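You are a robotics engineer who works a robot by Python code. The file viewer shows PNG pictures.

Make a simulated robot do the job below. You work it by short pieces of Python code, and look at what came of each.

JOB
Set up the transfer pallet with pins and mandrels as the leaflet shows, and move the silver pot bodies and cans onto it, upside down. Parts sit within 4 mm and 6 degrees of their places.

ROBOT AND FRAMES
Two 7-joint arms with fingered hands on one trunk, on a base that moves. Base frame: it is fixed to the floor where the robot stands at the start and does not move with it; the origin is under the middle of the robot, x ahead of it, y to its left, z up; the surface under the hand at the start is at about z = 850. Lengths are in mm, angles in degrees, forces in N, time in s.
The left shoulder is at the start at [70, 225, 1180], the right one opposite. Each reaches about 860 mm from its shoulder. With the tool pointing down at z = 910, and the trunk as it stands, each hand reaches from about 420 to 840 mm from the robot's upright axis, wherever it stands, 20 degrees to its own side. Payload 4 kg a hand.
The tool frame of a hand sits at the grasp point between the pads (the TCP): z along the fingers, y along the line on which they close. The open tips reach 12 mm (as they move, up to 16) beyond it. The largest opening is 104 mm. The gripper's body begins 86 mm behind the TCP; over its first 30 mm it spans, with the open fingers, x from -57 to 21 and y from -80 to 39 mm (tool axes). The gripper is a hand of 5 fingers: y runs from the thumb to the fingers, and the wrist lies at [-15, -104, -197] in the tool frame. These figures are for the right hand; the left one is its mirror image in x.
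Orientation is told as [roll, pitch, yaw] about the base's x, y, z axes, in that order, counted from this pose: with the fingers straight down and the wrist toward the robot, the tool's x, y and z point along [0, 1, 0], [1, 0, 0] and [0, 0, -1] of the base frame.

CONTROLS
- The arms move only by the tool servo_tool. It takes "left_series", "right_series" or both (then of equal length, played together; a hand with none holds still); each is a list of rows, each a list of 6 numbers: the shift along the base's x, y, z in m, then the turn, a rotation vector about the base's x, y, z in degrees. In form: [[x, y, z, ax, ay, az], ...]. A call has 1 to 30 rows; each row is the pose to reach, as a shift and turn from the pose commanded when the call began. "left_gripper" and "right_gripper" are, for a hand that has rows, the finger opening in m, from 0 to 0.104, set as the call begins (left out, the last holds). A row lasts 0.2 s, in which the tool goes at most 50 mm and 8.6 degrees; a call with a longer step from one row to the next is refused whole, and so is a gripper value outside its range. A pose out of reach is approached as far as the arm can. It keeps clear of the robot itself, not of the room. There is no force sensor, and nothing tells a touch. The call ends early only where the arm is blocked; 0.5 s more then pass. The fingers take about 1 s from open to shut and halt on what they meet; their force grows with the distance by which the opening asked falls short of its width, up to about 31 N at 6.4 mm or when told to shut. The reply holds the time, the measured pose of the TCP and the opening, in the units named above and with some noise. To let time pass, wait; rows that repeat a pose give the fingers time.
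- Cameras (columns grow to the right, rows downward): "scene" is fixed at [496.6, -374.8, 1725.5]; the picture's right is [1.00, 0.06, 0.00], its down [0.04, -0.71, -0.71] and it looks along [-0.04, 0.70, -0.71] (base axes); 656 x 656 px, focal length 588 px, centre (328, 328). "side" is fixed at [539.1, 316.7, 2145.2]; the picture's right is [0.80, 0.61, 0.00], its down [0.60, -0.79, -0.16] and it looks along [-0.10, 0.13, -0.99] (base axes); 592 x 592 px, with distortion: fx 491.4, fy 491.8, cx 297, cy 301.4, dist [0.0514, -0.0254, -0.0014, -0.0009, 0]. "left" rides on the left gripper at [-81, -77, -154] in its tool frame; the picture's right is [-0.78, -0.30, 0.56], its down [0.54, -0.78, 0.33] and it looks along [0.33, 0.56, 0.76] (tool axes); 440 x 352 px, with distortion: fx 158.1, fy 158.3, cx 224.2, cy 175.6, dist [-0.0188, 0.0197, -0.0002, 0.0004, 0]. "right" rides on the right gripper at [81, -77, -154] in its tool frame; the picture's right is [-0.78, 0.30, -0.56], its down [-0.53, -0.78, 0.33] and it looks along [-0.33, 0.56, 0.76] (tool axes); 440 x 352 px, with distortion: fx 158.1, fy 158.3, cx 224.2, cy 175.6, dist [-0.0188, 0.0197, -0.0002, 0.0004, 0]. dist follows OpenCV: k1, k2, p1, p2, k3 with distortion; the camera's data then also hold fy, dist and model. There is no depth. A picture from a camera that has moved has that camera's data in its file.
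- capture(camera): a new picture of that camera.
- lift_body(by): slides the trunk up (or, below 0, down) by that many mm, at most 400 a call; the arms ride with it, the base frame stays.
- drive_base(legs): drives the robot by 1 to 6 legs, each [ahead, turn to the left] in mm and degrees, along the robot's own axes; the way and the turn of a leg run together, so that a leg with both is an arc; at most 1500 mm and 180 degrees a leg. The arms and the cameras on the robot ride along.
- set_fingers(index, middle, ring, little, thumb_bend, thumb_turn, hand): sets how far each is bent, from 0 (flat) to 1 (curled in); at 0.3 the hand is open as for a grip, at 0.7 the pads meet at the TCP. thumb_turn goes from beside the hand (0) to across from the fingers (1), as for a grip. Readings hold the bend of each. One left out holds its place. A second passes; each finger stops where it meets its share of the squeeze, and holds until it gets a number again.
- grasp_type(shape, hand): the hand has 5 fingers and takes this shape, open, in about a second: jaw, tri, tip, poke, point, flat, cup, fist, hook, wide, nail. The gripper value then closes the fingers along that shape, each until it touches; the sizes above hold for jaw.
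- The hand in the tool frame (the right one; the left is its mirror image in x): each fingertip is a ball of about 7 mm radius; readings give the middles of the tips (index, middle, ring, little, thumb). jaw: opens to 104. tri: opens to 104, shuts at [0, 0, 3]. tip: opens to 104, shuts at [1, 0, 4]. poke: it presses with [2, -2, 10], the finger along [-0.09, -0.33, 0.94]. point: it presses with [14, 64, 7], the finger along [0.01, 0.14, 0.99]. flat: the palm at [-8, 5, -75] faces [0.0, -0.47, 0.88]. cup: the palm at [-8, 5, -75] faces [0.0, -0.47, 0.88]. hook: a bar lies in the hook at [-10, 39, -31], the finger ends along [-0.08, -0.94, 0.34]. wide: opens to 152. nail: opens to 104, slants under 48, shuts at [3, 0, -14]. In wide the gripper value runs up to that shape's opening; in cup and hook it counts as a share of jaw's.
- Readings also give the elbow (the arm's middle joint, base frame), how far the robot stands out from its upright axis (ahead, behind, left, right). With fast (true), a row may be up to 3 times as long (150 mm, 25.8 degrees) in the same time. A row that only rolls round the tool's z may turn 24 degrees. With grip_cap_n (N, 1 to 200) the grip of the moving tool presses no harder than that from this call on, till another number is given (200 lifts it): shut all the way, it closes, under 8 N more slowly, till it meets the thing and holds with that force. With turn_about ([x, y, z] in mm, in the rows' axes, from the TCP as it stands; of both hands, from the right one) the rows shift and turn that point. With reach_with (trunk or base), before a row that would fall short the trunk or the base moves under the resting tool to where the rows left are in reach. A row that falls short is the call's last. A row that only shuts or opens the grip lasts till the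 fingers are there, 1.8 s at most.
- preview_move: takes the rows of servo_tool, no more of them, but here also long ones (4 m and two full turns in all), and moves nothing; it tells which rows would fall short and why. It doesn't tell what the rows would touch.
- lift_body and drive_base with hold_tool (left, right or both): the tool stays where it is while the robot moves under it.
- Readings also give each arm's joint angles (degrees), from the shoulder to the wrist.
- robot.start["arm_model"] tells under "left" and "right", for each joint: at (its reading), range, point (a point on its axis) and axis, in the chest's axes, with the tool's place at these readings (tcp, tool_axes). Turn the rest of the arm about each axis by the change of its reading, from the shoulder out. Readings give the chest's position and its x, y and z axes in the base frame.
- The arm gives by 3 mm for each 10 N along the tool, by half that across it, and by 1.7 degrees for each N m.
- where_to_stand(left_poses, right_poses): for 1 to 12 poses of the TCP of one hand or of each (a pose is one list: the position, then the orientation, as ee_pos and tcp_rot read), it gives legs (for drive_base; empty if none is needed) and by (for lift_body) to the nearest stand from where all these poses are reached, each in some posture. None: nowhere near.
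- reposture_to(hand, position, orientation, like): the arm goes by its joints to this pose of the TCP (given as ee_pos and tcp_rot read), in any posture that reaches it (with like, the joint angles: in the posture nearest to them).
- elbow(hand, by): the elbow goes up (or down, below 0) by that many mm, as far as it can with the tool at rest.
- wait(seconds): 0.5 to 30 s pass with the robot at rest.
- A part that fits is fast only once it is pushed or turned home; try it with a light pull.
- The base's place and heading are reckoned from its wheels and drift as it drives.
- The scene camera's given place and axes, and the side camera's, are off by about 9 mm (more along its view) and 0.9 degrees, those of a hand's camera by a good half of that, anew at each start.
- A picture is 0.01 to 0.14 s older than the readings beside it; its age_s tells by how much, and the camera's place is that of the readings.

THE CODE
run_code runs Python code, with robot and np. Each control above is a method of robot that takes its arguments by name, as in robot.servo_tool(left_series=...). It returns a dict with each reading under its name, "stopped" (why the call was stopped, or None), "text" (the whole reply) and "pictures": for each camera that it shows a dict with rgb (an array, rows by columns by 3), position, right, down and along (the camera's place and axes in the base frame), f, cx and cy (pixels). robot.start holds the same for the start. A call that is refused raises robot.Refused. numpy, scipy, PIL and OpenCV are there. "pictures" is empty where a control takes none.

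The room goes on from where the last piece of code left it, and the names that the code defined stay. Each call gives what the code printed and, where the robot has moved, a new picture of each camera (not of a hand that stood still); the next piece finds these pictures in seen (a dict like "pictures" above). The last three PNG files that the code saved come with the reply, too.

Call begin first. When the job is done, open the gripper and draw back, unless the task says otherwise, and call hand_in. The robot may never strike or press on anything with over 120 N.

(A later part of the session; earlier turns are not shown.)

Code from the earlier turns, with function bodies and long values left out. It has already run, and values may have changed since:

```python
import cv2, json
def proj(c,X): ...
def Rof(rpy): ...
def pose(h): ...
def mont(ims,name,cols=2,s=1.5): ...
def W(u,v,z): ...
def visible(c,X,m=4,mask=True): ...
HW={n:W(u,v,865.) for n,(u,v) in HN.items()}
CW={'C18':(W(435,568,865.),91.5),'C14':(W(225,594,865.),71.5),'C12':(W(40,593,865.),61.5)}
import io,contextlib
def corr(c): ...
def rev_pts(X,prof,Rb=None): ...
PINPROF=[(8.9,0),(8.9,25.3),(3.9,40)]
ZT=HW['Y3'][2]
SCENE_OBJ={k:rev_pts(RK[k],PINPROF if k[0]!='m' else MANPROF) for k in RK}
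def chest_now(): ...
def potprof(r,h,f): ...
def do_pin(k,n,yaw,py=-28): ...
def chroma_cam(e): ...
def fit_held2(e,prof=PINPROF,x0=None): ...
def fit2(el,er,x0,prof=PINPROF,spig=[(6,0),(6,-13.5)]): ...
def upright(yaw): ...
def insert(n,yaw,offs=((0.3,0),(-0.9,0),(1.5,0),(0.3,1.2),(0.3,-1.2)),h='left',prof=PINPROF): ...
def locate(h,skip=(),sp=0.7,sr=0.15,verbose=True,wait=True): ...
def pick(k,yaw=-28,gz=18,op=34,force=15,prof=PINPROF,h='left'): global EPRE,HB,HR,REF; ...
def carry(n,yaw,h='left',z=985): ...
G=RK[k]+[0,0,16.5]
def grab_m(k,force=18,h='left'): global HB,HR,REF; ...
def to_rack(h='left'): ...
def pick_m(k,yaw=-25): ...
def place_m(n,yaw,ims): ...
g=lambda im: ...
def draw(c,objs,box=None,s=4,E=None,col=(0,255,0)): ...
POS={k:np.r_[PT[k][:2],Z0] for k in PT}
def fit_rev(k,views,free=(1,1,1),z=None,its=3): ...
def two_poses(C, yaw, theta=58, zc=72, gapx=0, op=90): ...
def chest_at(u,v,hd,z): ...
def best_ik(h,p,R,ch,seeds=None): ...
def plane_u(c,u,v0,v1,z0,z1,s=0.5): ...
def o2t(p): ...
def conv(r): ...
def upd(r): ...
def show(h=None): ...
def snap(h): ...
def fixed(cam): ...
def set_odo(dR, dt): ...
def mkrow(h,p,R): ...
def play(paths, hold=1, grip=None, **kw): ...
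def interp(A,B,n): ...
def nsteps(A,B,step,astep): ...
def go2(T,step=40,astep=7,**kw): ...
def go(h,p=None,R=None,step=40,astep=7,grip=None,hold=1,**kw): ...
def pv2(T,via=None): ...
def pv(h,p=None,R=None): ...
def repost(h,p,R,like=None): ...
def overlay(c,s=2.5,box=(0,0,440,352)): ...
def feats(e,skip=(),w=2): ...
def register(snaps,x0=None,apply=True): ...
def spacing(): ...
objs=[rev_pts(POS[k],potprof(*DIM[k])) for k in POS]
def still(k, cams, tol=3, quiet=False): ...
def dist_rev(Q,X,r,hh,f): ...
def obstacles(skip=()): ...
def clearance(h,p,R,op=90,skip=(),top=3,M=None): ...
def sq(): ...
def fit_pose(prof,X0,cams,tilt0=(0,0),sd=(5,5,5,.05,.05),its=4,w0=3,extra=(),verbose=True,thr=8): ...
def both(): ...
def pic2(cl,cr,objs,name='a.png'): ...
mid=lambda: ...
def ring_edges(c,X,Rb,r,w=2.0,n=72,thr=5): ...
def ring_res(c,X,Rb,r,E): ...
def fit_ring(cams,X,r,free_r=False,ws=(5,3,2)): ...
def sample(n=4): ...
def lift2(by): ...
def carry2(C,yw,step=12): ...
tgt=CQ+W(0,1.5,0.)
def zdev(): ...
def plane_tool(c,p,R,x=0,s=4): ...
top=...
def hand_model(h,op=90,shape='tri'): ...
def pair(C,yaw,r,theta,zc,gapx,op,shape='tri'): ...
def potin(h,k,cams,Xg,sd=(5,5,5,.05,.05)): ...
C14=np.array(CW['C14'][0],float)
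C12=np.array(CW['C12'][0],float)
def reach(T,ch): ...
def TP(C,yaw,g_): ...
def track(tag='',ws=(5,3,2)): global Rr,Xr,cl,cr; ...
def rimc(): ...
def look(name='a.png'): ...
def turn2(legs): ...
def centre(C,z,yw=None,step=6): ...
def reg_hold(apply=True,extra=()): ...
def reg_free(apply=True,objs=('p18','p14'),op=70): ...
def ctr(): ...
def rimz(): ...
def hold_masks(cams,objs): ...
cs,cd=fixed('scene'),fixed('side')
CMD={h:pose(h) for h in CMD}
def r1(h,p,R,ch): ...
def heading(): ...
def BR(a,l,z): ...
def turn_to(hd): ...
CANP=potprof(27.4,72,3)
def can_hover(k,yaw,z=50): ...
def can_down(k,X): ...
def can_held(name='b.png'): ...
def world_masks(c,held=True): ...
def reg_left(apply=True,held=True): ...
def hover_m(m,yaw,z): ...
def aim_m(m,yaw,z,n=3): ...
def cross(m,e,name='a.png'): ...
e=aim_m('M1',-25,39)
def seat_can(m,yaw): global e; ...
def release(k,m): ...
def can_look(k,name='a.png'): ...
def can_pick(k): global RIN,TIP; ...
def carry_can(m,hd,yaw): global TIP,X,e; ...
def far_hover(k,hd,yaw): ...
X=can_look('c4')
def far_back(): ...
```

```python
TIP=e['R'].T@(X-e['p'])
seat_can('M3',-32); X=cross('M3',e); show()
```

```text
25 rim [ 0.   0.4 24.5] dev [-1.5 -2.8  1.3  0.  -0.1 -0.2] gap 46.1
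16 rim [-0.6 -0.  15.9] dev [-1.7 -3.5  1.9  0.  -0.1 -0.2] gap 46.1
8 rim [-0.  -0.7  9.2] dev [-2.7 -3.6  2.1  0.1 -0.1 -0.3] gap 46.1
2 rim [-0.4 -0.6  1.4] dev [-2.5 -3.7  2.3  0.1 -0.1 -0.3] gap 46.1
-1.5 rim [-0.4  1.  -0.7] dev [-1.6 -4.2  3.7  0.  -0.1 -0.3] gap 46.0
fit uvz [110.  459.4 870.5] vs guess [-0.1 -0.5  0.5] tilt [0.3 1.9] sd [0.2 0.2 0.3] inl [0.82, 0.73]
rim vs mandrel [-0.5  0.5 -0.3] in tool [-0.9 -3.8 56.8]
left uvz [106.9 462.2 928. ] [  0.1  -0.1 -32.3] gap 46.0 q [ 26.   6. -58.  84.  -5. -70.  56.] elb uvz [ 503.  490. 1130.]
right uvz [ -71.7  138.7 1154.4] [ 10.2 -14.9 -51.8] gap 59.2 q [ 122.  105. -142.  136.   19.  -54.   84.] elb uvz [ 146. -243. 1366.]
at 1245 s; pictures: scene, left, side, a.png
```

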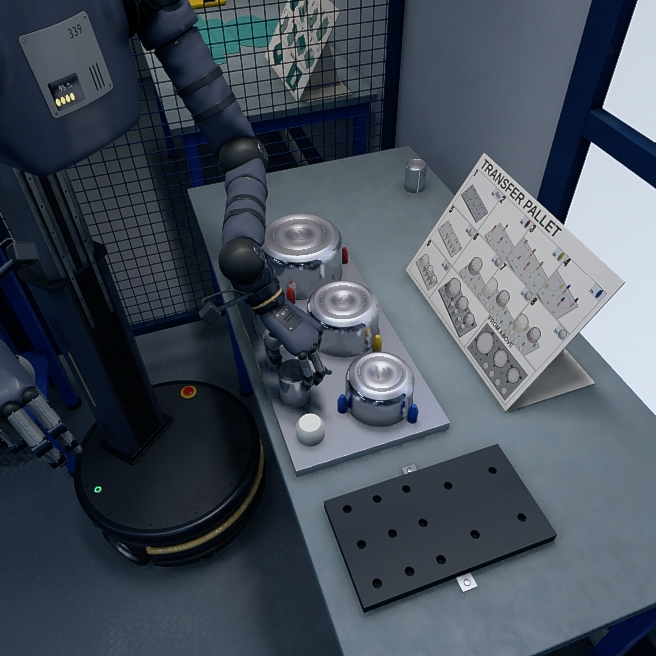

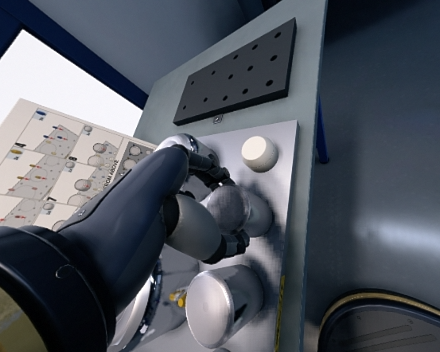

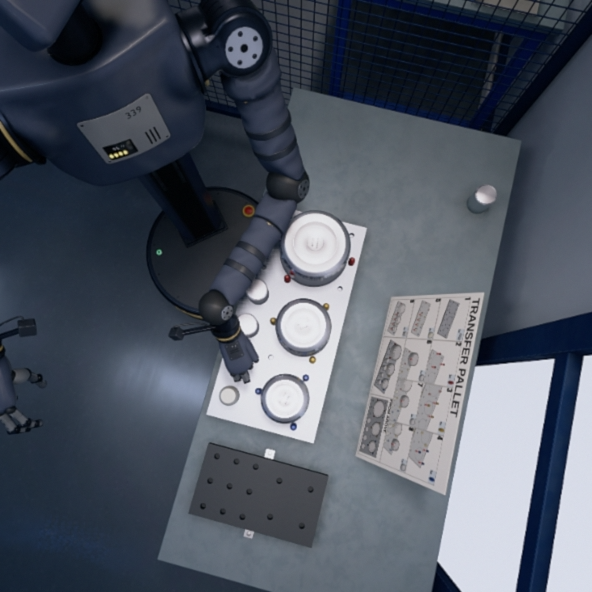

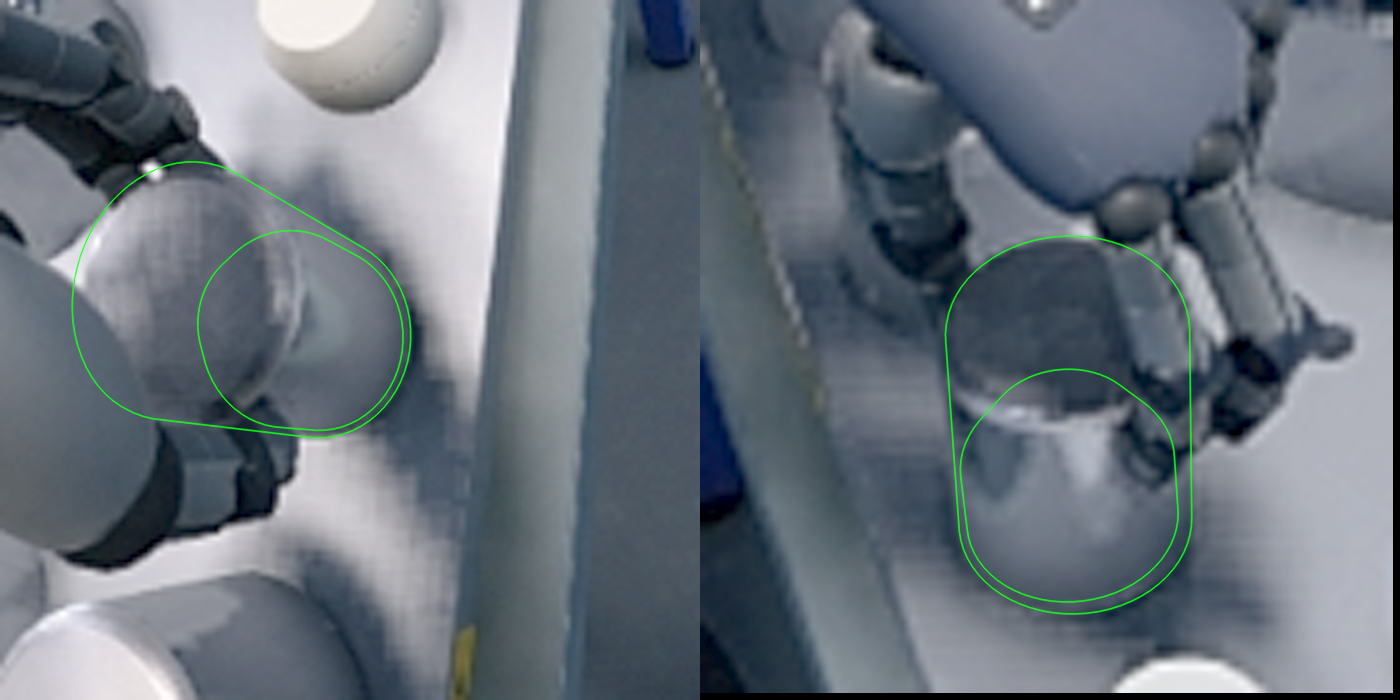

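```python
release('c4','M3'); CMD['left']=pose('left')
far_hover('c3',1,25)
X=can_look('c3')
```

```text
gap 71.1 [[-8.2, 42.8, 4.2], [8.1, 42.5, 4.2], [24.8, -6.7, -54.6], [36.3, -7.9, -62.1], [0.7, -43.9, 2.1]]
fit uvz [108.6 459.4 874.2] vs guess [-1.8  0.5  3.4] tilt [2.9 0.5] sd [0.2 0.4 0.5] inl [0.97, 0.74]
turned 28.05 chest [ 513.6  159.7 1420.3] dt None None {}
every row is in reach
left fin
chest -131.0 {}
left uvz [ 738.7  801.4 1002.4] [-0.1  0.4 24.9] gap 78.5 q [ 13.  58.  -7. 109.  37. -79.  43.] elb uvz [ 940.  464. 1123.]
right uvz [ -14.3  413.6 1021.8] [ 10.3 -14.8 -23.8] gap 59.2 q [ 122.  105. -143.  136.   18.  -54.   85.] elb uvz [  -3.  -23. 1238.]
every row is in reach
left fingertips at the last pose, as now bent (base frame): [[671.0, 1018.0, 969.0], [664.0, 1033.
every row is in reach
left fingertips at the last pose, as now bent (base frame): [[671.0, 1018.0, 903.0], [664.0, 1033.
left uvz [685.4 970.6 973.3] [ 0.1  0.5 24.8] gap 78.5 q [ 48.  36. -24.  61.  28. -68.  25.] elb uvz [ 797.  578. 1121.]
right uvz [ -14.7  413.9 1021.3] [ 10.2 -14.8 -23.8] gap 59.2 q [ 122.  105. -143.  136.   18.  -54.   85.] elb uvz [  -3.  -23. 1238.]
fit uvz [686.2 969.5 850.8] vs guess [-0.8  2.3  0. ] tilt [-0.  0.] sd [0.1 0.2 0.2] inl [0.95]
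can top in tool [ 0.7 -0.8 50.7] dev [ 3.6  0.1  0.7 -0.3  0.3  0. ]
at 1262 s; pictures: scene, right, left, side, a.png
```

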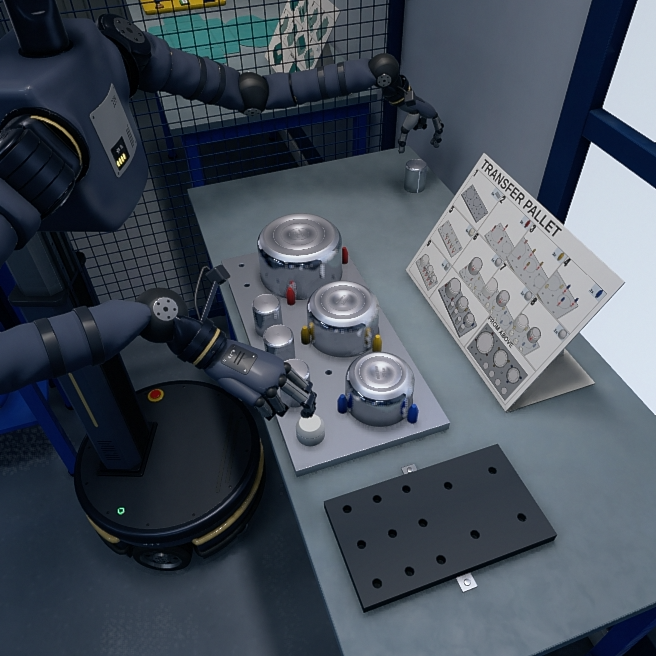

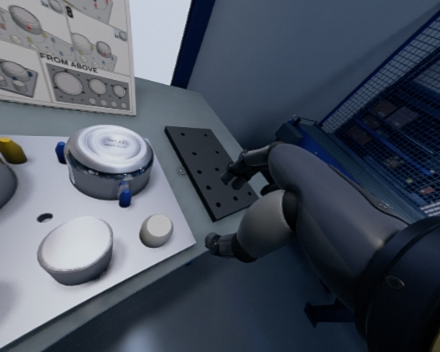

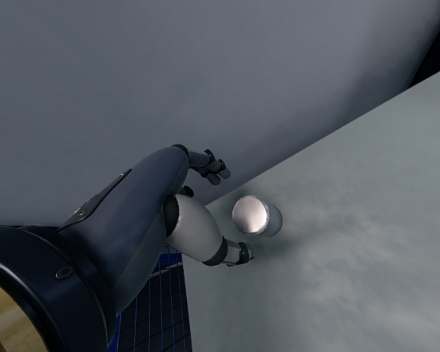

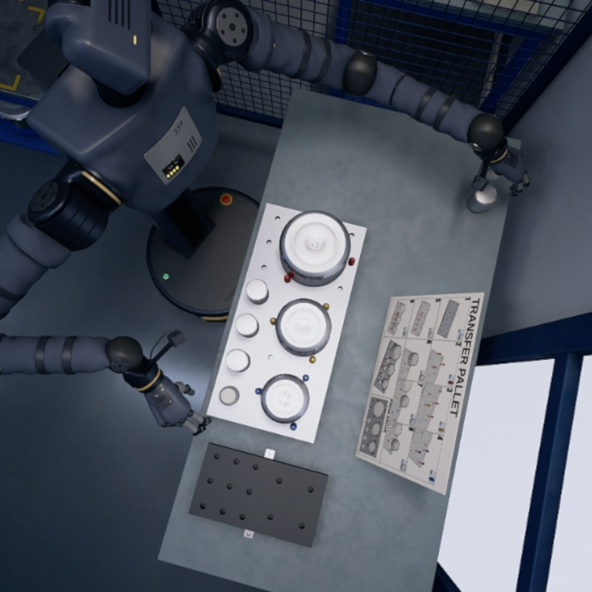

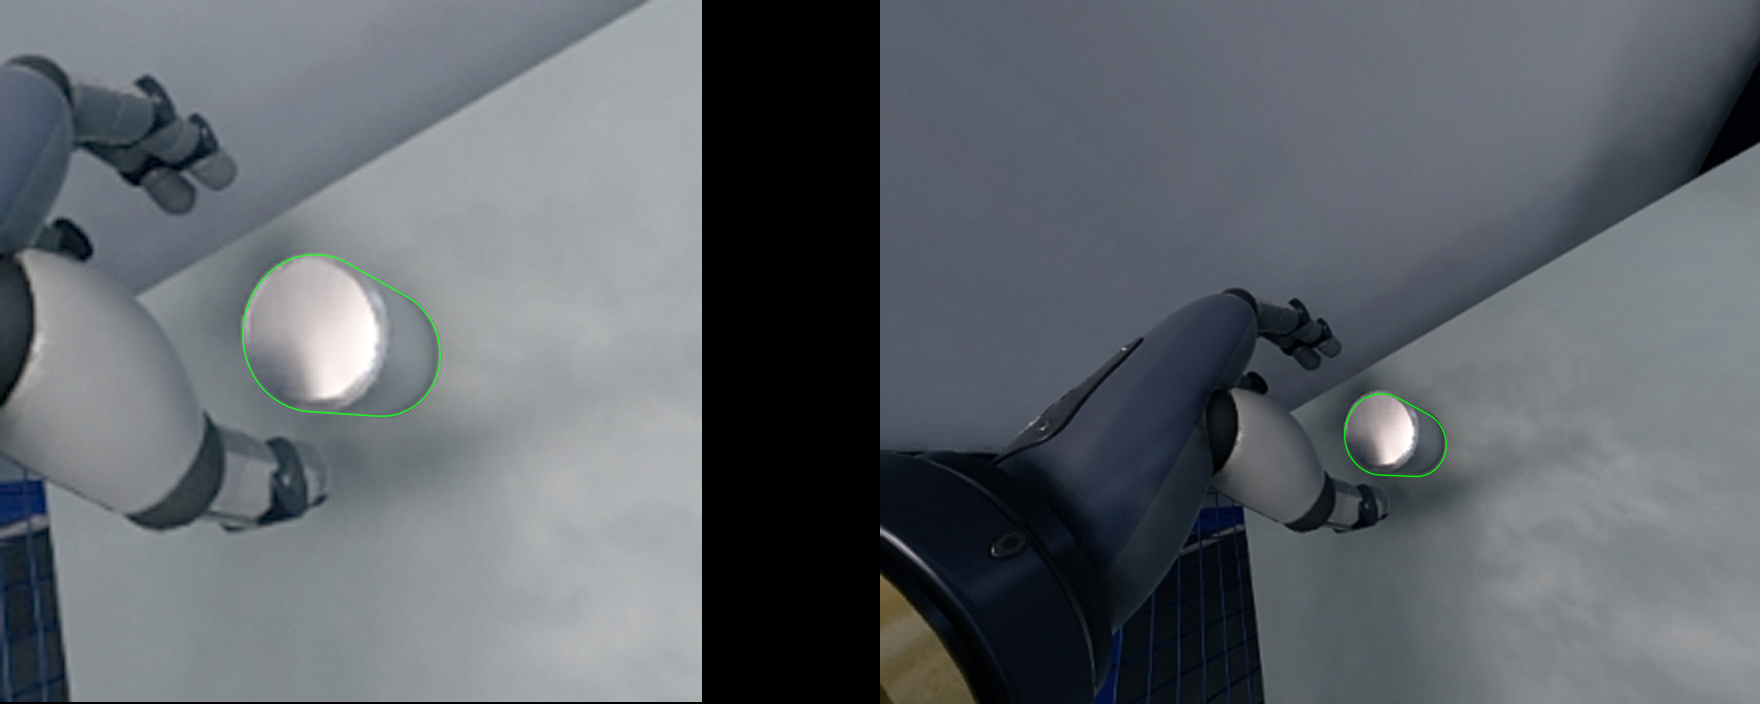

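```python
can_pick('c3'); TIP=can_held(); CMD['left']=pose('left')
go('left',np.r_[CMD['left'][0][:2],950],step=12); go('left',W(680,770,950),[0,0,15],step=22)
lift2(1410-chest_now()[0][2])
go('left',BR(480,20,1062),[0,0,heading()-8],step=22)
t=can_held(); assert abs(t[2]-TIP[2])<4
turn_to(-34)
for k in('c2','c4'): SCENE_OBJ[k]=rev_pts(POS[k],CANP)
e=reg_left(apply=False); mont([overlay(e,s=2),overlay(corr(snap('left')),s=2)],'a.png',2,1); show()
print(pv('left',HW['M4']+[0,0,56],[0,0,-35])[:100], clearance('left',HW['M4']+[0,0,58],Rof([0,0,-35]),72,top=3))
```

```text
fit uvz [686.2 969.4 850.8] vs guess [-0.7  2.2  0. ] tilt [-0. -0.] sd [0.2 0.2 0.2] inl [0.92]
can top in tool [ 0.6 -0.7 50.8] dev [ 3.5  0.1  0.8 -0.3  0.3  0. ]
20 [ 0.4 -3.3  0.1 -0.3  0.3  0. ]
4 [ 0.  -0.8 -0.1 -0.2  0.5 -0.1]
-6 [ 1.6 -2.2  0.8 -0.2  0.5 -0.1]
-15 [ 0.  -1.2  1.4 -0.2  0.4 -0.1]
fit uvz [686.8 968.3 850.8] vs guess [ 0.6 -1.1  0. ] tilt [0. 0.] sd [0.2 0.2 0.2] inl [0.98]
can top in tool [ -0.2  -0.4 -13.3] dev [ 0.2 -1.2  1.7 -0.2  0.4 -0.1]
gap 46.7 [[-8.7, 30.3, 4.1], [7.9, 28.6, 4.4], [24.4, -5.0, -65.4], [37.1, -5.4, -70.2], [0.2, -33.8, 3.5]]
fit uvz [686.8 966.4 865.6] vs guess [-0.4 -2.9  2.5] tilt [-0.9  0.4] sd [0.2 0.5 1.7] inl [0.98]
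rim in tool [-0.6 -3.  56.1] top [  0.3  -2.6 -15.9] gap 46.7
TIP [-0.5 -2.1 56.9]
fit uvz [686.6 966.1 866.5] vs guess [-0.2 -1.   1.6] tilt [-0.4  1.1] sd [0.2 0.5 1.5] inl [0.95]
rim in tool [-0.6 -3.2 55.2] top [ -0.7  -2.2 -16.7] gap 46.7
chest 122.5 {}
fit uvz [ 356.9  610.2 1008. ] vs guess [ 0.2 -0.4 -0.2] tilt [-0.4 -0.1] sd [0.4 0.3 1.3] inl [0.89]
rim in tool [-0.7 -3.6 55.5] top [ -0.1  -4.  -16.5] gap 46.5
turned -34.02 chest [ 513.1  160.3 1410. ] dt None None {}
odo shift [ 0.01 -1.11] turn -0.36 sd [0.82 0.8 ] 0.19
   left [ 0.  -0.  -0.2] [-0.01  0.07 -0.  ] 1 0 2
left uvz [ 130.   446.7 1063.8] [ -0.1   0.1 -40.7] gap 46.5 q [ 28.  14. -50. 113.   6. -94.  46.] elb uvz [ 486.  534. 1130.]
right uvz [ -67.    77.2 1143.9] [ 10.2 -14.7 -57.9] gap 59.2 q [ 122.  105. -143.  136.   19.  -54.   84.] elb uvz [ 187. -282. 1358.]
every row is in reach
left fingertips at the last pose, as now bent (base frame): [[433.0, 170.0, 92 [('c4', 19), ('M4', 24), ('M3', 35)]
at 1285 s; pictures: scene, right, left, side, b.png, a.png
```

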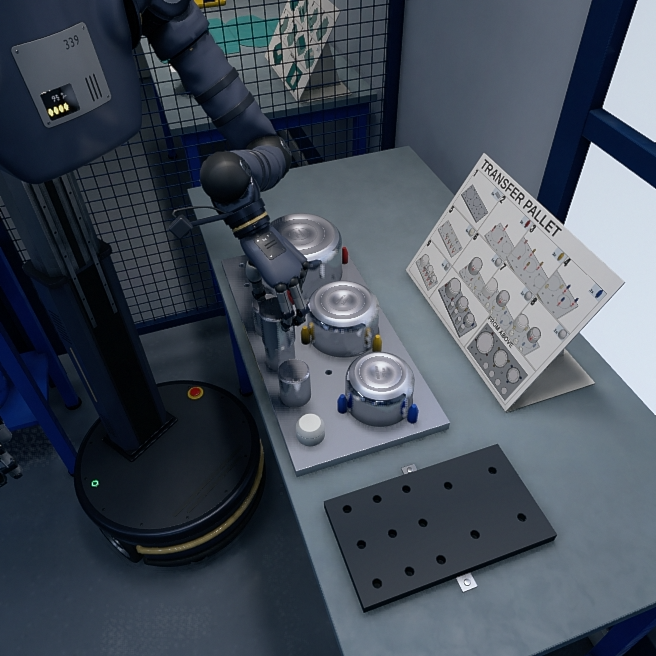

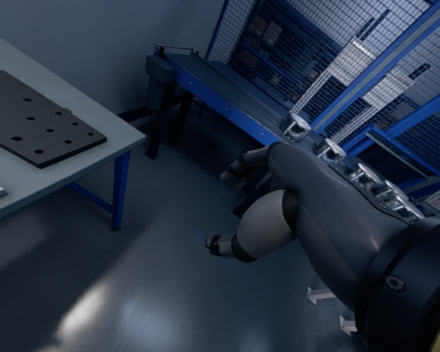

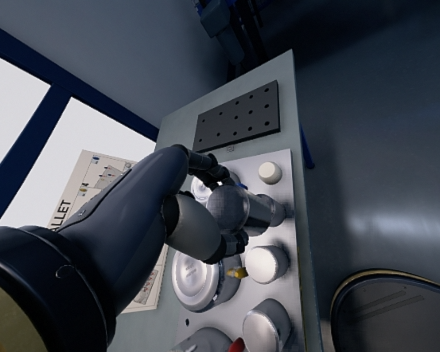

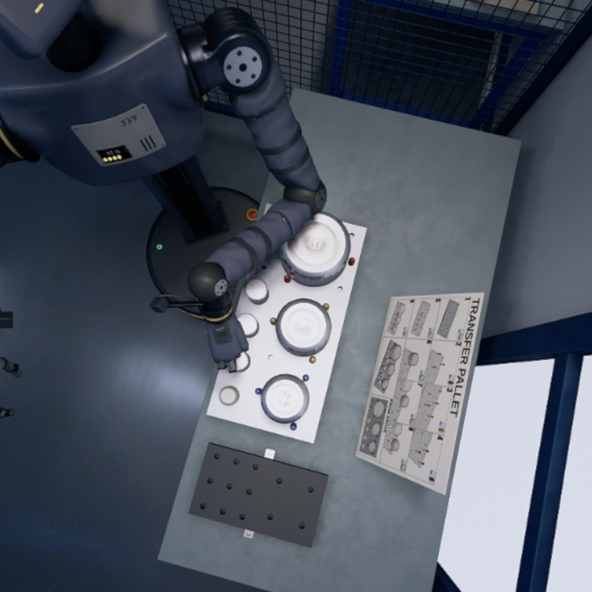

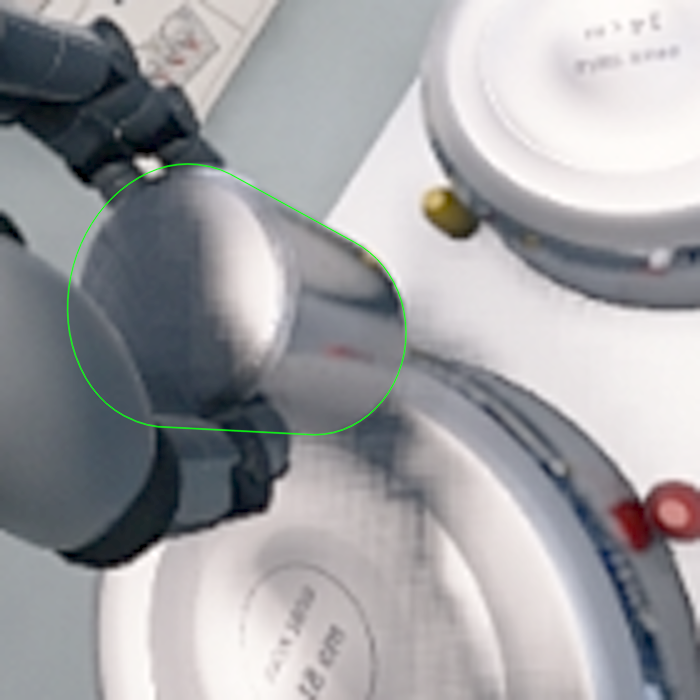

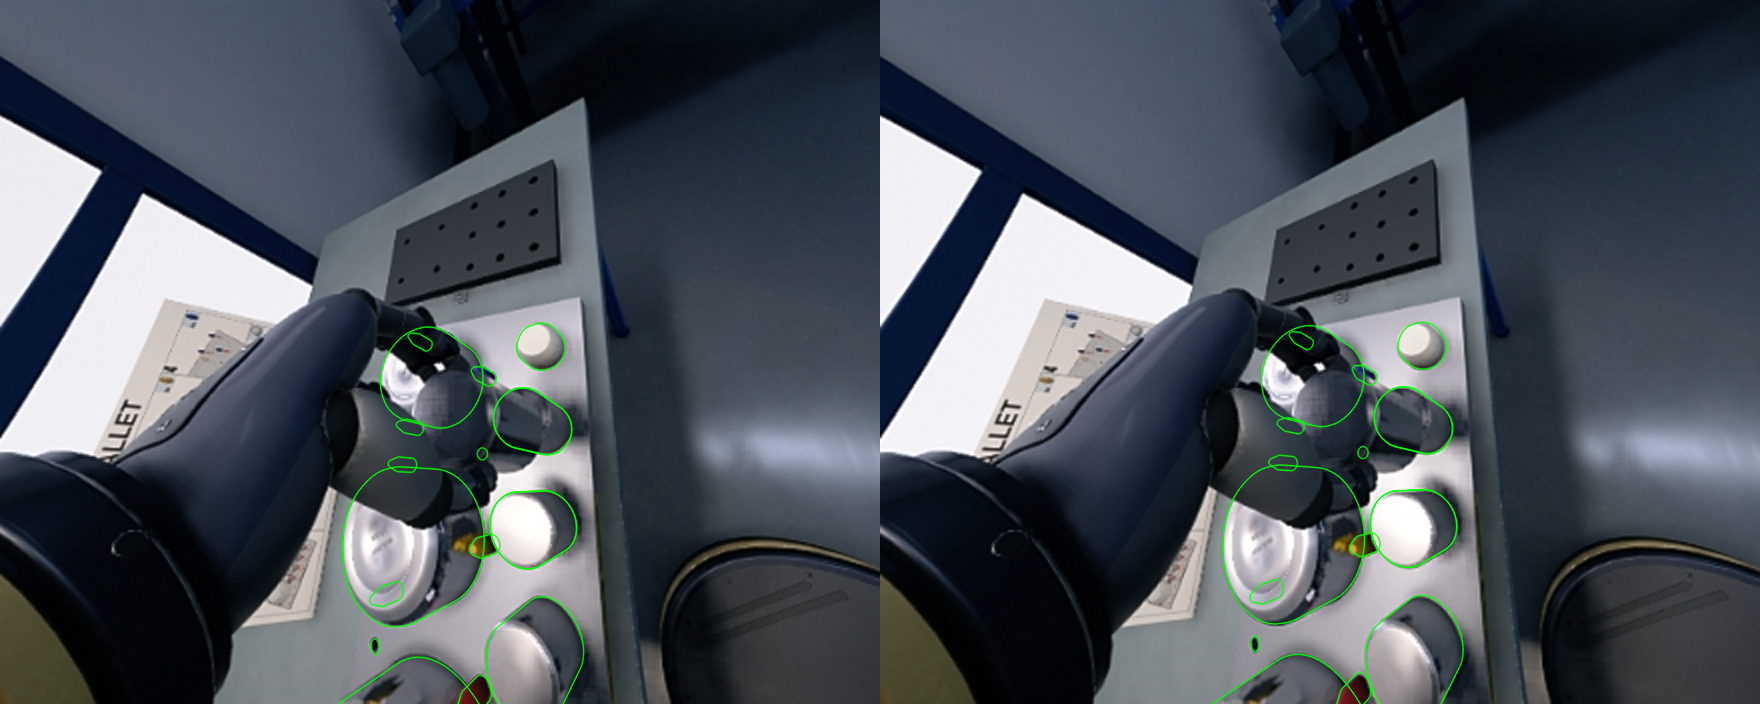

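```python
reg_left(apply=True); TIP=np.array([-0.4,-3.3,57.3])
hover_m('M4',-31,80); hover_m('M4',-31,46); e=aim_m('M4',-31,40); X=cross('M4',e); show()
```

```text
odo shift [ 0.21 -0.67] turn -0.41 sd [0.83 0.8 ] 0.19
   left [ 0.  -0.  -0.3] [-0.05  0.07 -0.  ] 1 0 2
 aim err [-5.95  1.07  4.41] rot [-0.3 -0.2  0.1] vs cmd [-5.8  0.8 -1.6]
 aim err [-0.23 -0.82  0.27] rot [-0.3 -0.3  0.1] vs cmd [-5.9 -0.1 -1.3]
dev left [-6.1 -1.2  0.9  0.3  0.3 -0.1]
 aim err [-0.29 -0.94  2.37] rot [-0.2 -0.3  0.1] vs cmd [-6.2 -0.7  1. ]
fit uvz [ 18.1 459.6 910.7] vs guess [-1.7  1.2 -2.5] tilt [-0.9  2.8] sd [0.2 0.2 0.3] inl [0.96, 0.88]
rim vs mandrel [-2.4  0.6 39.9] in tool [-0.4 -1.2 59.7]
left uvz [ 16.4 460.7 970.5] [  0.1   0.4 -31.1] gap 47.2 q [ 35.  -1. -51.  74.  -3. -75.  54.] elb uvz [ 410.  484. 1144.]
right uvz [ -65.    75.5 1143.8] [ 10.3 -14.7 -58.3] gap 59.2 q [ 122.  105. -143.  136.   19.  -54.   84.] elb uvz [ 196. -278. 1353.]
at 1294 s; pictures: scene, left, side, a.png
```

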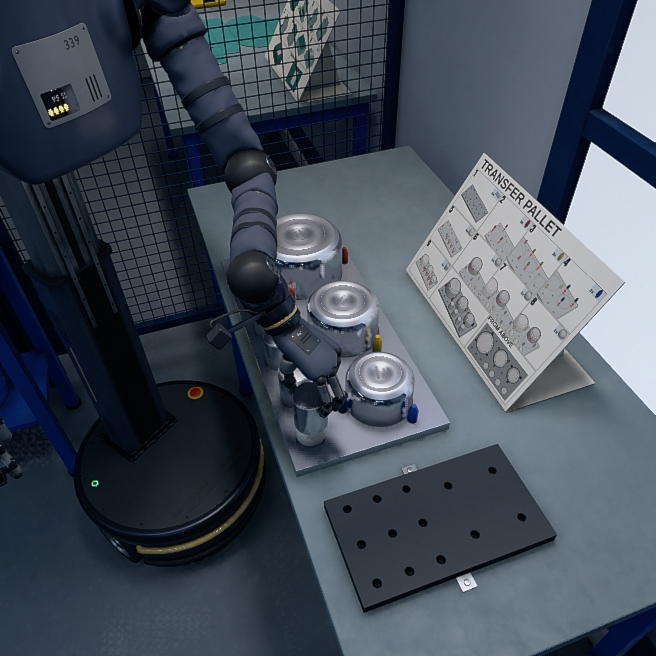

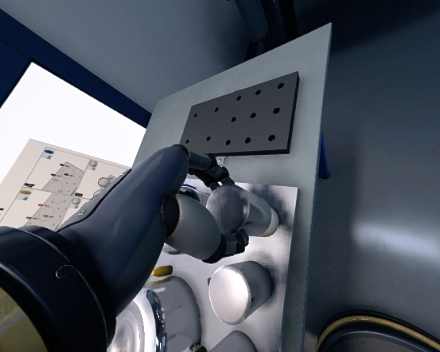

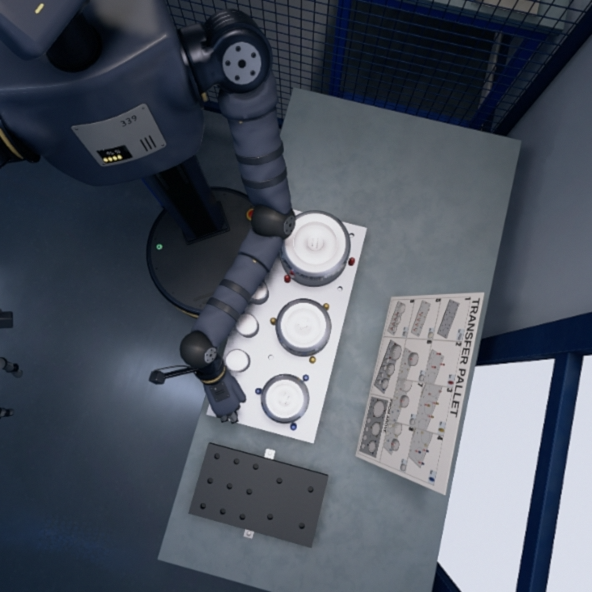

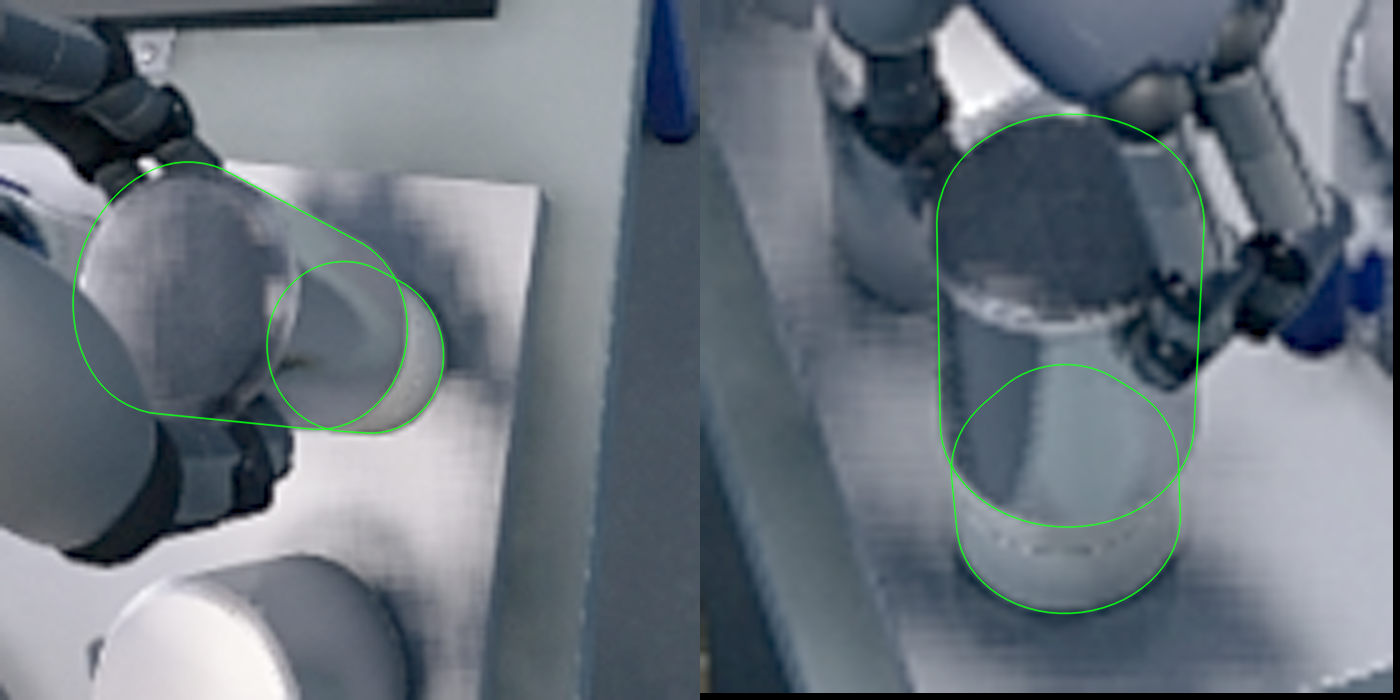

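```python
TIP=np.array([-0.4,-2.4,58.6])
with contextlib.redirect_stdout(io.StringIO()) as f: seat_can('M4',-31)
print('\n'.join(l for l in f.getvalue().splitlines() if not l.startswith('dev left')))
X=cross('M4',e)
```

```text
25 rim [-0.2  0.9 24.6] dev [-4.2 -0.7  0.6  0.3  0.3 -0.1] gap 47.2
16 rim [-0.   0.6 16.8] dev [-3.8 -2.4  2.2  0.3  0.4 -0.1] gap 47.5
8 rim [-0.7 -0.7  7.3] dev [-3.8 -1.2  1.5  0.3  0.4 -0.1] gap 47.5
2 rim [1.  0.  0.4] dev [-3.7 -0.1 -0.5  0.3  0.3 -0.1] gap 47.5
-1.5 rim [ 0.1  0.1 -0.3] dev [-4.8  0.2  1.4  0.3  0.3 -0.1] gap 46.8
fit uvz [ 20.4 459.6 869.7] vs guess [-0.3  0.5 -0.8] tilt [0.4 0.5] sd [0.2 0.2 0.3] inl [0.92, 0.76]
rim vs mandrel [-0.1  0.6 -1.1] in tool [-0.1 -1.9 59.4]
at 1301 s; pictures: scene, left, side, a.png
```

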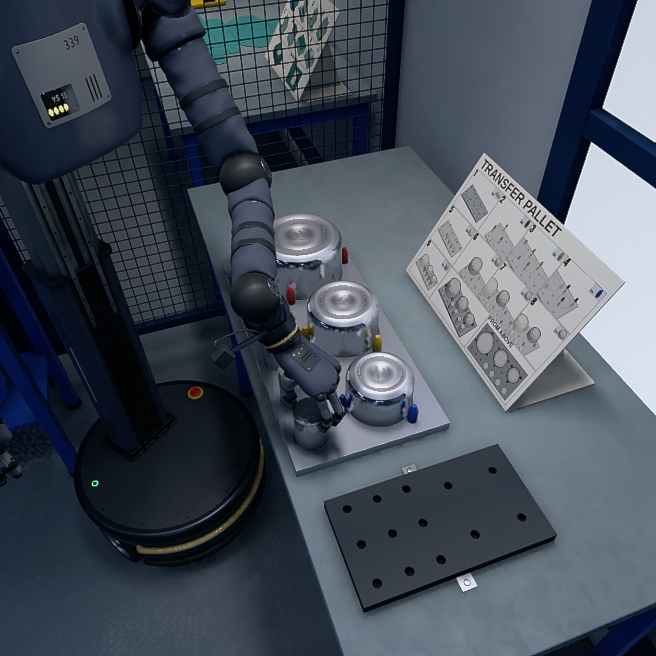

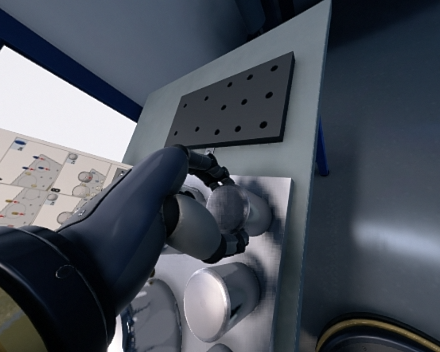

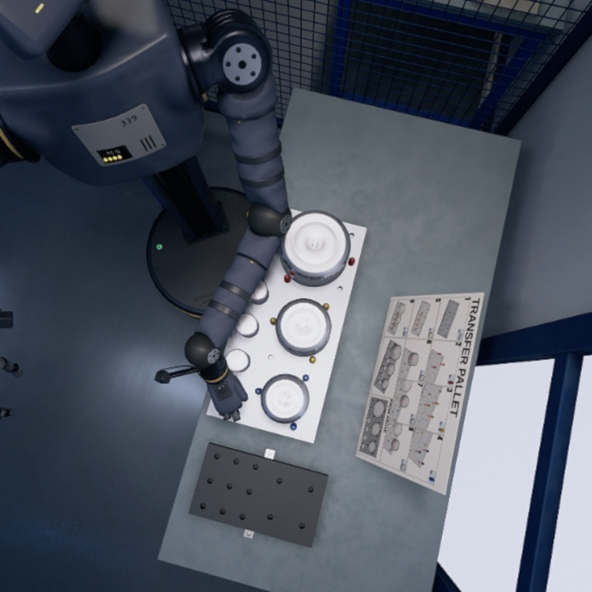

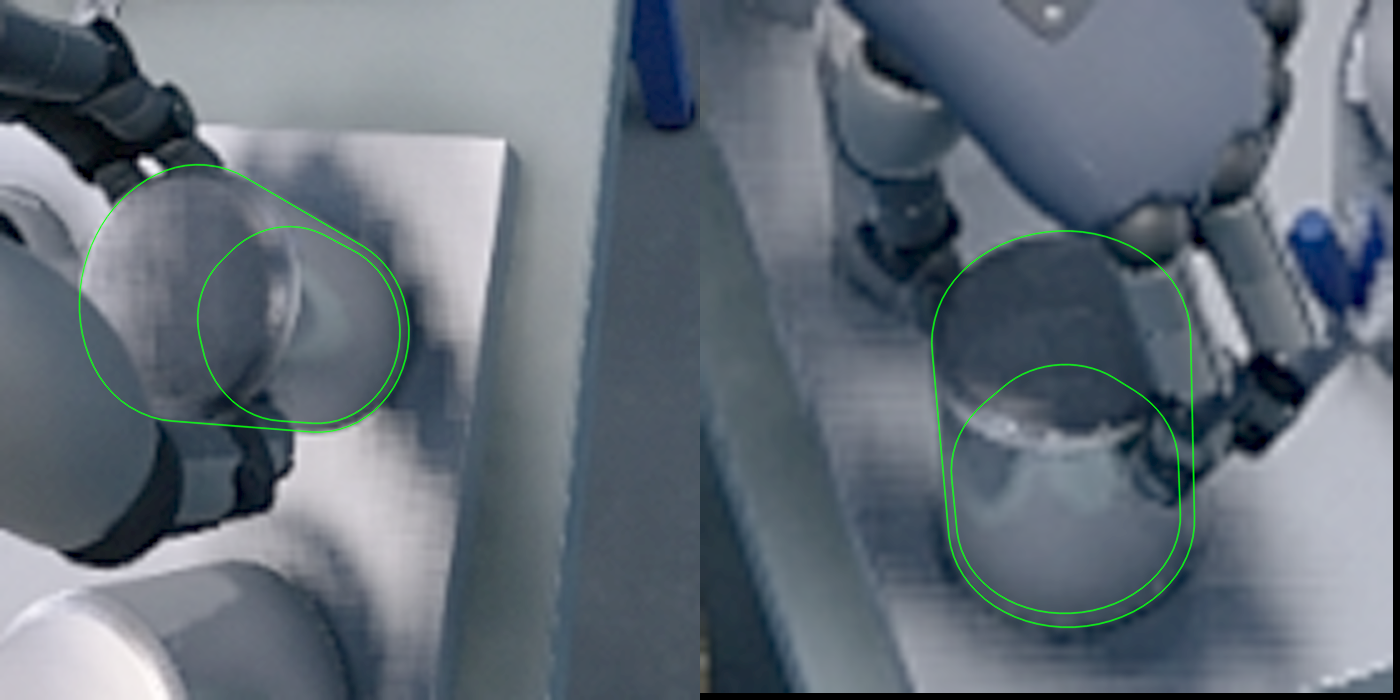

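```python
release('c3','M4'); CMD['left']=pose('left')
for k in('c2','c4'): SCENE_OBJ.pop(k)
views=[]
for p,R in [((110,400,1060),[0,0,-10]),((250,390,1060),[0,0,0]),((400,420,1075),[0,0,0])]:
    if len(views)==1: turn_to(-15)
    if len(views)==2: turn_to(-2)
    print(pv('left',W(*p),R)[:22]); go('left',W(*p),R,step=25,grip_cap_n=200)
    e=reg_left(apply=True,held=False); views.append(e)
mont([overlay(e,s=1.9) for e in views]+[views[1]['rgb'].repeat(2,0).repeat(2,1)[:668,:836]],'a.png',2,1)
for k in('c1','c2','c4','c3'):
    vs=[e for e in views if visible(e,rev_pts(POS[k],CANP)[::8],3).mean()>0.8]
    print(k,len(vs),end=' '); fit_pose(CANP,POS[k],vs+[fixed('scene')],sd=(3,3,3,.05,.05),w0=1.8)
```

```text
gap 70.3 [[-9.4, 40.6, 3.9], [9.1, 42.5, 3.1], [25.9, -7.3, -56.5], [37.2, -8.0, -61.3], [0.9, -42.1, 2.9]]
fit uvz [ 19.7 459.7 871.2] vs guess [-0.8  0.7  0.5] tilt [1.3 0.1] sd [0.2 0.4 0.7] inl [0.99, 0.59]
every row is in reach

odo shift [-2.76 -0.55] turn 0.0 sd [1.77 1.3 ] 0.35
   left [-0.  -0.   0.3] [ 0.05 -0.02  0.  ] 1 0 1
turned 17.78 chest [ 515.7  160.3 1409.1] dt None None {}
every row is in reach

odo shift [-0.82  0.45] turn 0.03 sd [7.34 1.98] 1.6
   left [-0.  0.  0.] [0. 0. 0.] 1 0 0
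turned 13.5 chest [ 517.3  159.1 1408.8] dt None None {}
every row is in reach

odo shift [ 2.25 -0.91] turn 0.03 sd [5.52 5.66] 1.59
   left [ 0. -0.  0.] [-0. -0.  0.] 1 0 0
c1 1 fit uvz [293.3 459.4 867.9] vs guess [ 2.8  0.9 -2.9] tilt [-0.5  0.5] sd [0.3 0.6 0.6] inl [0.81, 0.82]
c2 1 fit uvz [200.8 457.7 869.8] vs guess [ 0.4 -0.9 -0.9] tilt [0.7 1.1] sd [0.2 0.3 0.2] inl [0.91, 0.82]
c4 1 fit uvz [109.8 459.7 870.2] vs guess [-0.7  0.8 -0.6] tilt [-0.6 -0.4] sd [0.2 0.3 0.2] inl [0.97, 0.87]
c3 2 fit uvz [ 19.6 459.2 869.6] vs guess [-0.9  0.2 -1.1] tilt [-0.8  0.1] sd [0.2 0.2 0.1] inl [0.92, 0.88, 0.96]
at 1317 s; pictures: scene, right, left, side, a.png
```

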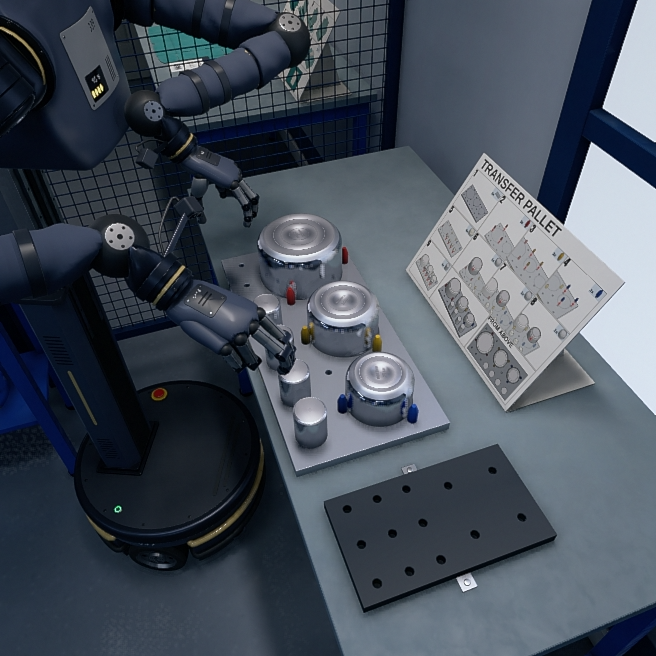

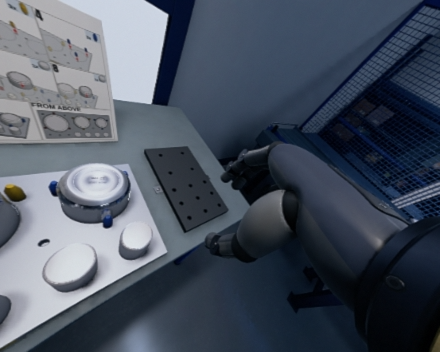

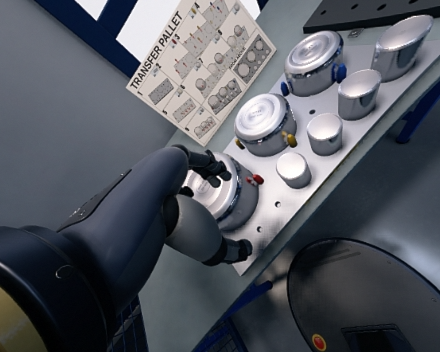

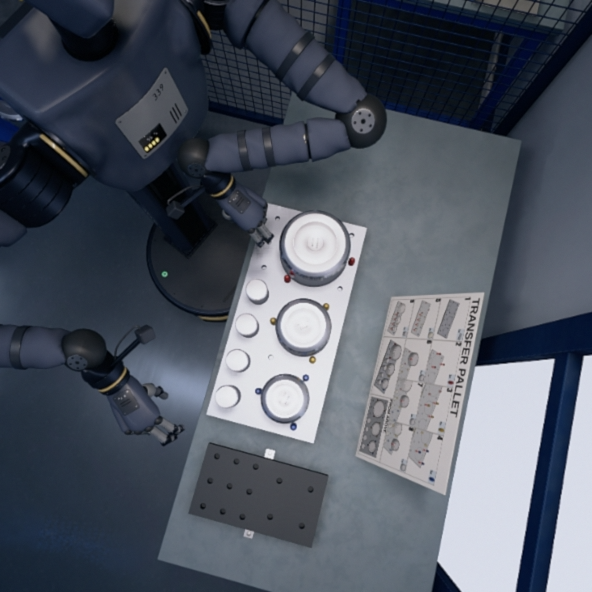

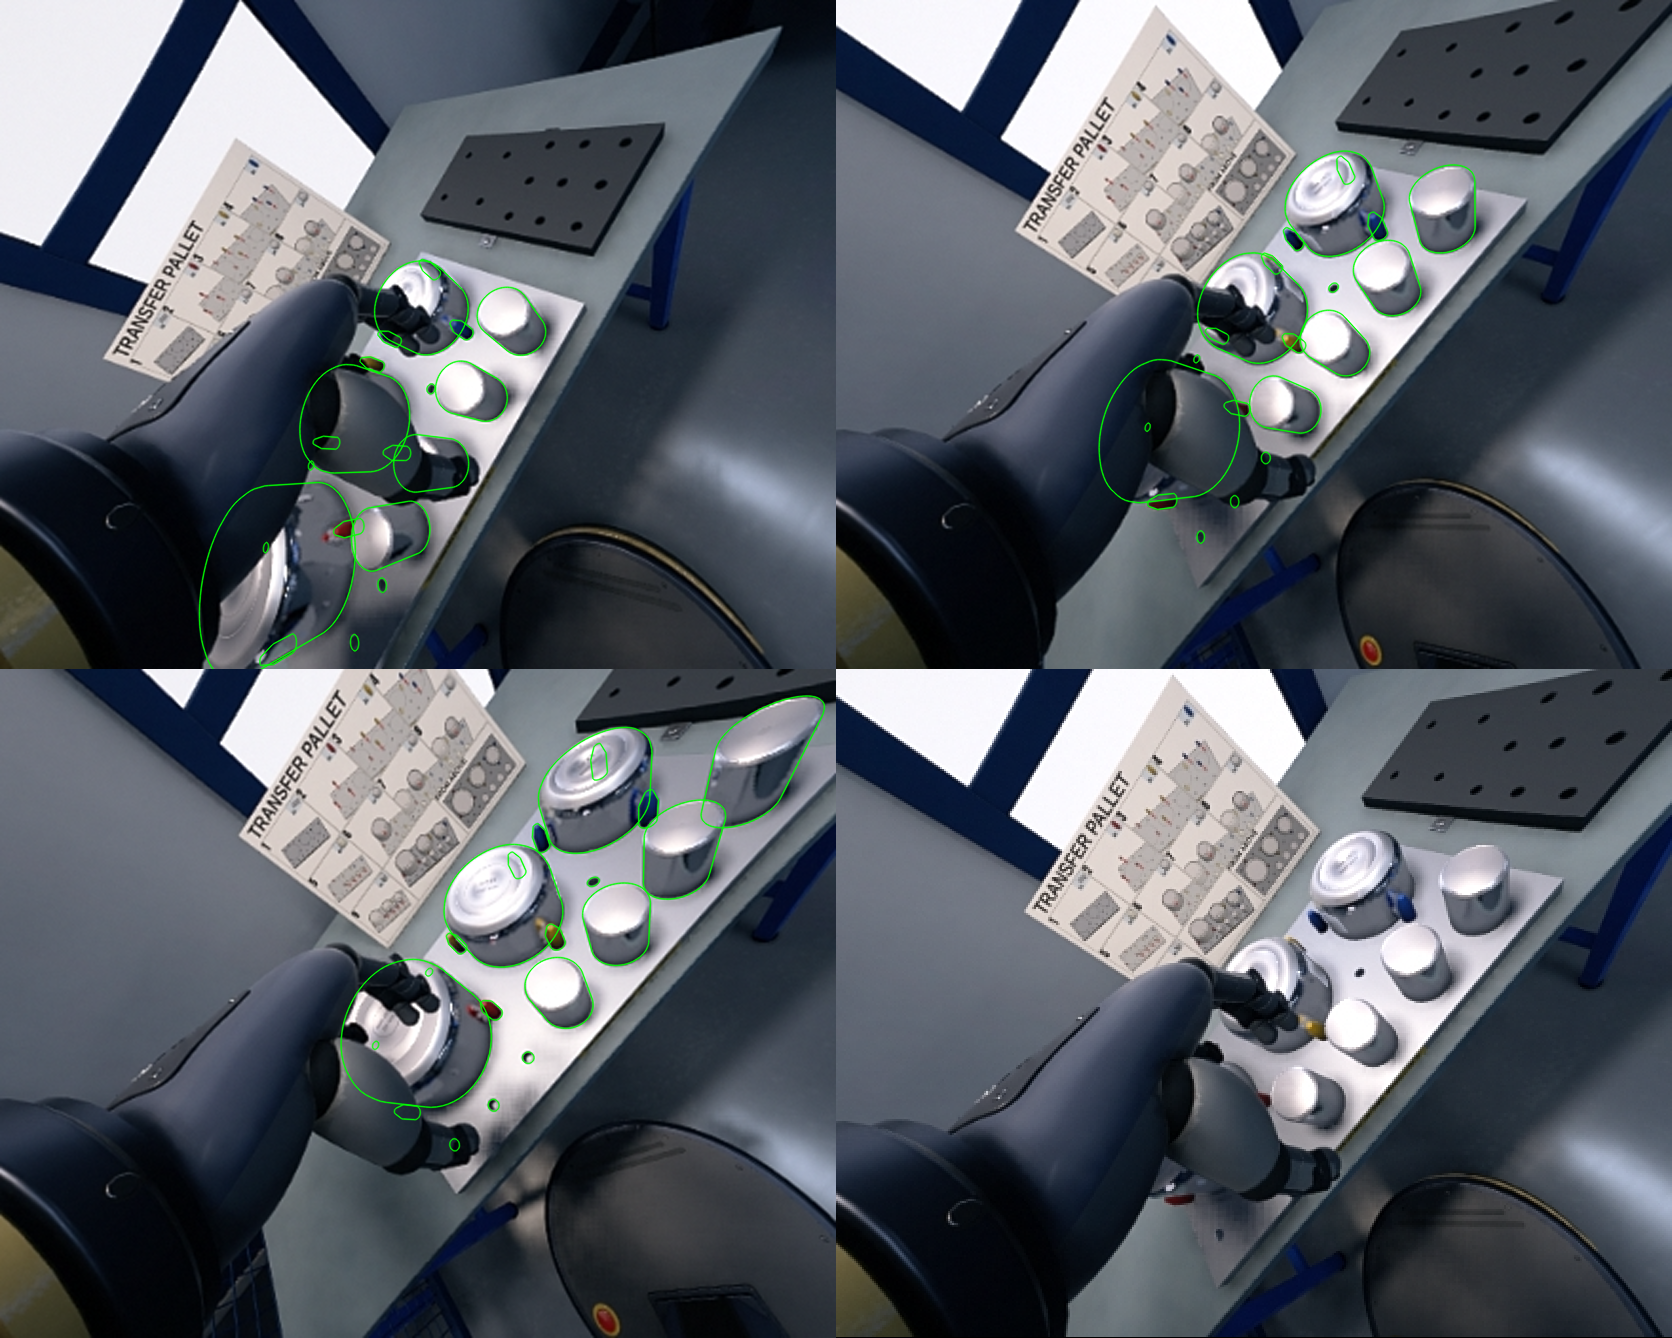

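```python
print(pv('left',W(640,620,1130),[0,0,10])[:22]); go('left',W(480,520,1130),[0,0,0],step=25)
go('left',W(790,600,1130),[0,0,25],step=30,grip=100)
go('right',grip=100,hold=4,grip_cap_n=200)
turn_to(-14); upd(robot.wait(seconds=2)); show()
cs,cd=fixed('scene'),fixed('side')
tgt={'p18':np.array(CW['C18'][0]),'p14':C14,'p12':C12,'c1':HW['M1'],'c2':HW['M2'],'c4':HW['M3'],'c3':HW['M4']}
prof={'p18':potprof(90,103,23),'p14':potprof(70,82,19),'p12':potprof(60,70,16)}
objs=[]
for k,C in tgt.items():
    print(k,end=' '); X,t_,o=fit_pose(prof.get(k,CANP),np.r_[C[:2],ZT],[cs,cd],sd=(4,4,.2,.002,.002),w0=1.5); objs.append(rev_pts(np.r_[C[:2],ZT],prof.get(k,CANP)))
objs+=[rev_pts(HW[n],PINPROF) for n in('R1','R2','R3','Y1','Y2','Y3','B1','B2','B3')]
mont([draw(cs,objs,box=(205,195,465,485),s=3.2),draw(cd,objs,box=(190,190,385,455),s=3.5)],'a.png',2,1)
# top view of the real pallet next to the leaflet's lower row
uu,vv=np.meshgrid(np.arange(590,-50,-0.7),np.arange(730,390,-0.7))
G=np.outer(uu.ravel(),W(1,0,0))+np.outer(vv.ravel(),W(0,1,0))+[0,0,ZT+15]; uv=proj(cd,G).astype(np.float32).reshape(*uu.shape,2)
top=cv2.remap(cd['rgb'],uv[...,0],uv[...,1],cv2.INTER_CUBIC)
uu,ss=np.meshgrid(np.arange(385,-50,-0.47),np.arange(0.62,-0.03,-0.0015))
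G=np.outer(uu.ravel(),W(1,0,0))+np.outer(800+155*ss.ravel(),W(0,1,0))+np.outer(856+257*ss.ravel(),[0,0,1]); uv=proj(cs,G).astype(np.float32).reshape(*uu.shape,2)
mont([top,cv2.remap(cs['rgb'],uv[...,0],uv[...,1],cv2.INTER_CUBIC)],'b.png',1,1.3)
s0=robot.start['pictures']['scene']['rgb']; mont([s0,cs['rgb']],'c.png',2,1.3)
```

```text
left hand would fall s
NOTE None {'left hand out of reach, approached as far as the arm can': 'row 4 (row 4: joint 4 at its end (1 is at the shoulder); short by 22.0 mm and 0.0 degrees)'}
Traceback (most recent call last):
  File "code149", line 1, in <module>
    print(pv('left',W(640,620,1130),[0,0,10])[:22]); go('left',W(480,520,1130),[0,0,0],step=25)
                                                     ~~^^^^^^^^^^^^^^^^^^^^^^^^^^^^^^^^^^^^^^^^
  File "code57", line 62, in go
    return go2({h:(CMD[h][0] if p is None else np.asarray(p,float),CMD[h][1] if R is None else R)},step,astep,grip=grip,hold=hold,**kw)
  File "code57", line 59, in go2
    return play({h:interp(CMD[h],T[h],n) for h in T},**kw)
  File "code57", line 49, in play
    raise RuntimeError('move cut short')
RuntimeError: move cut short
at 1318 s; pictures: scene, left, side
```

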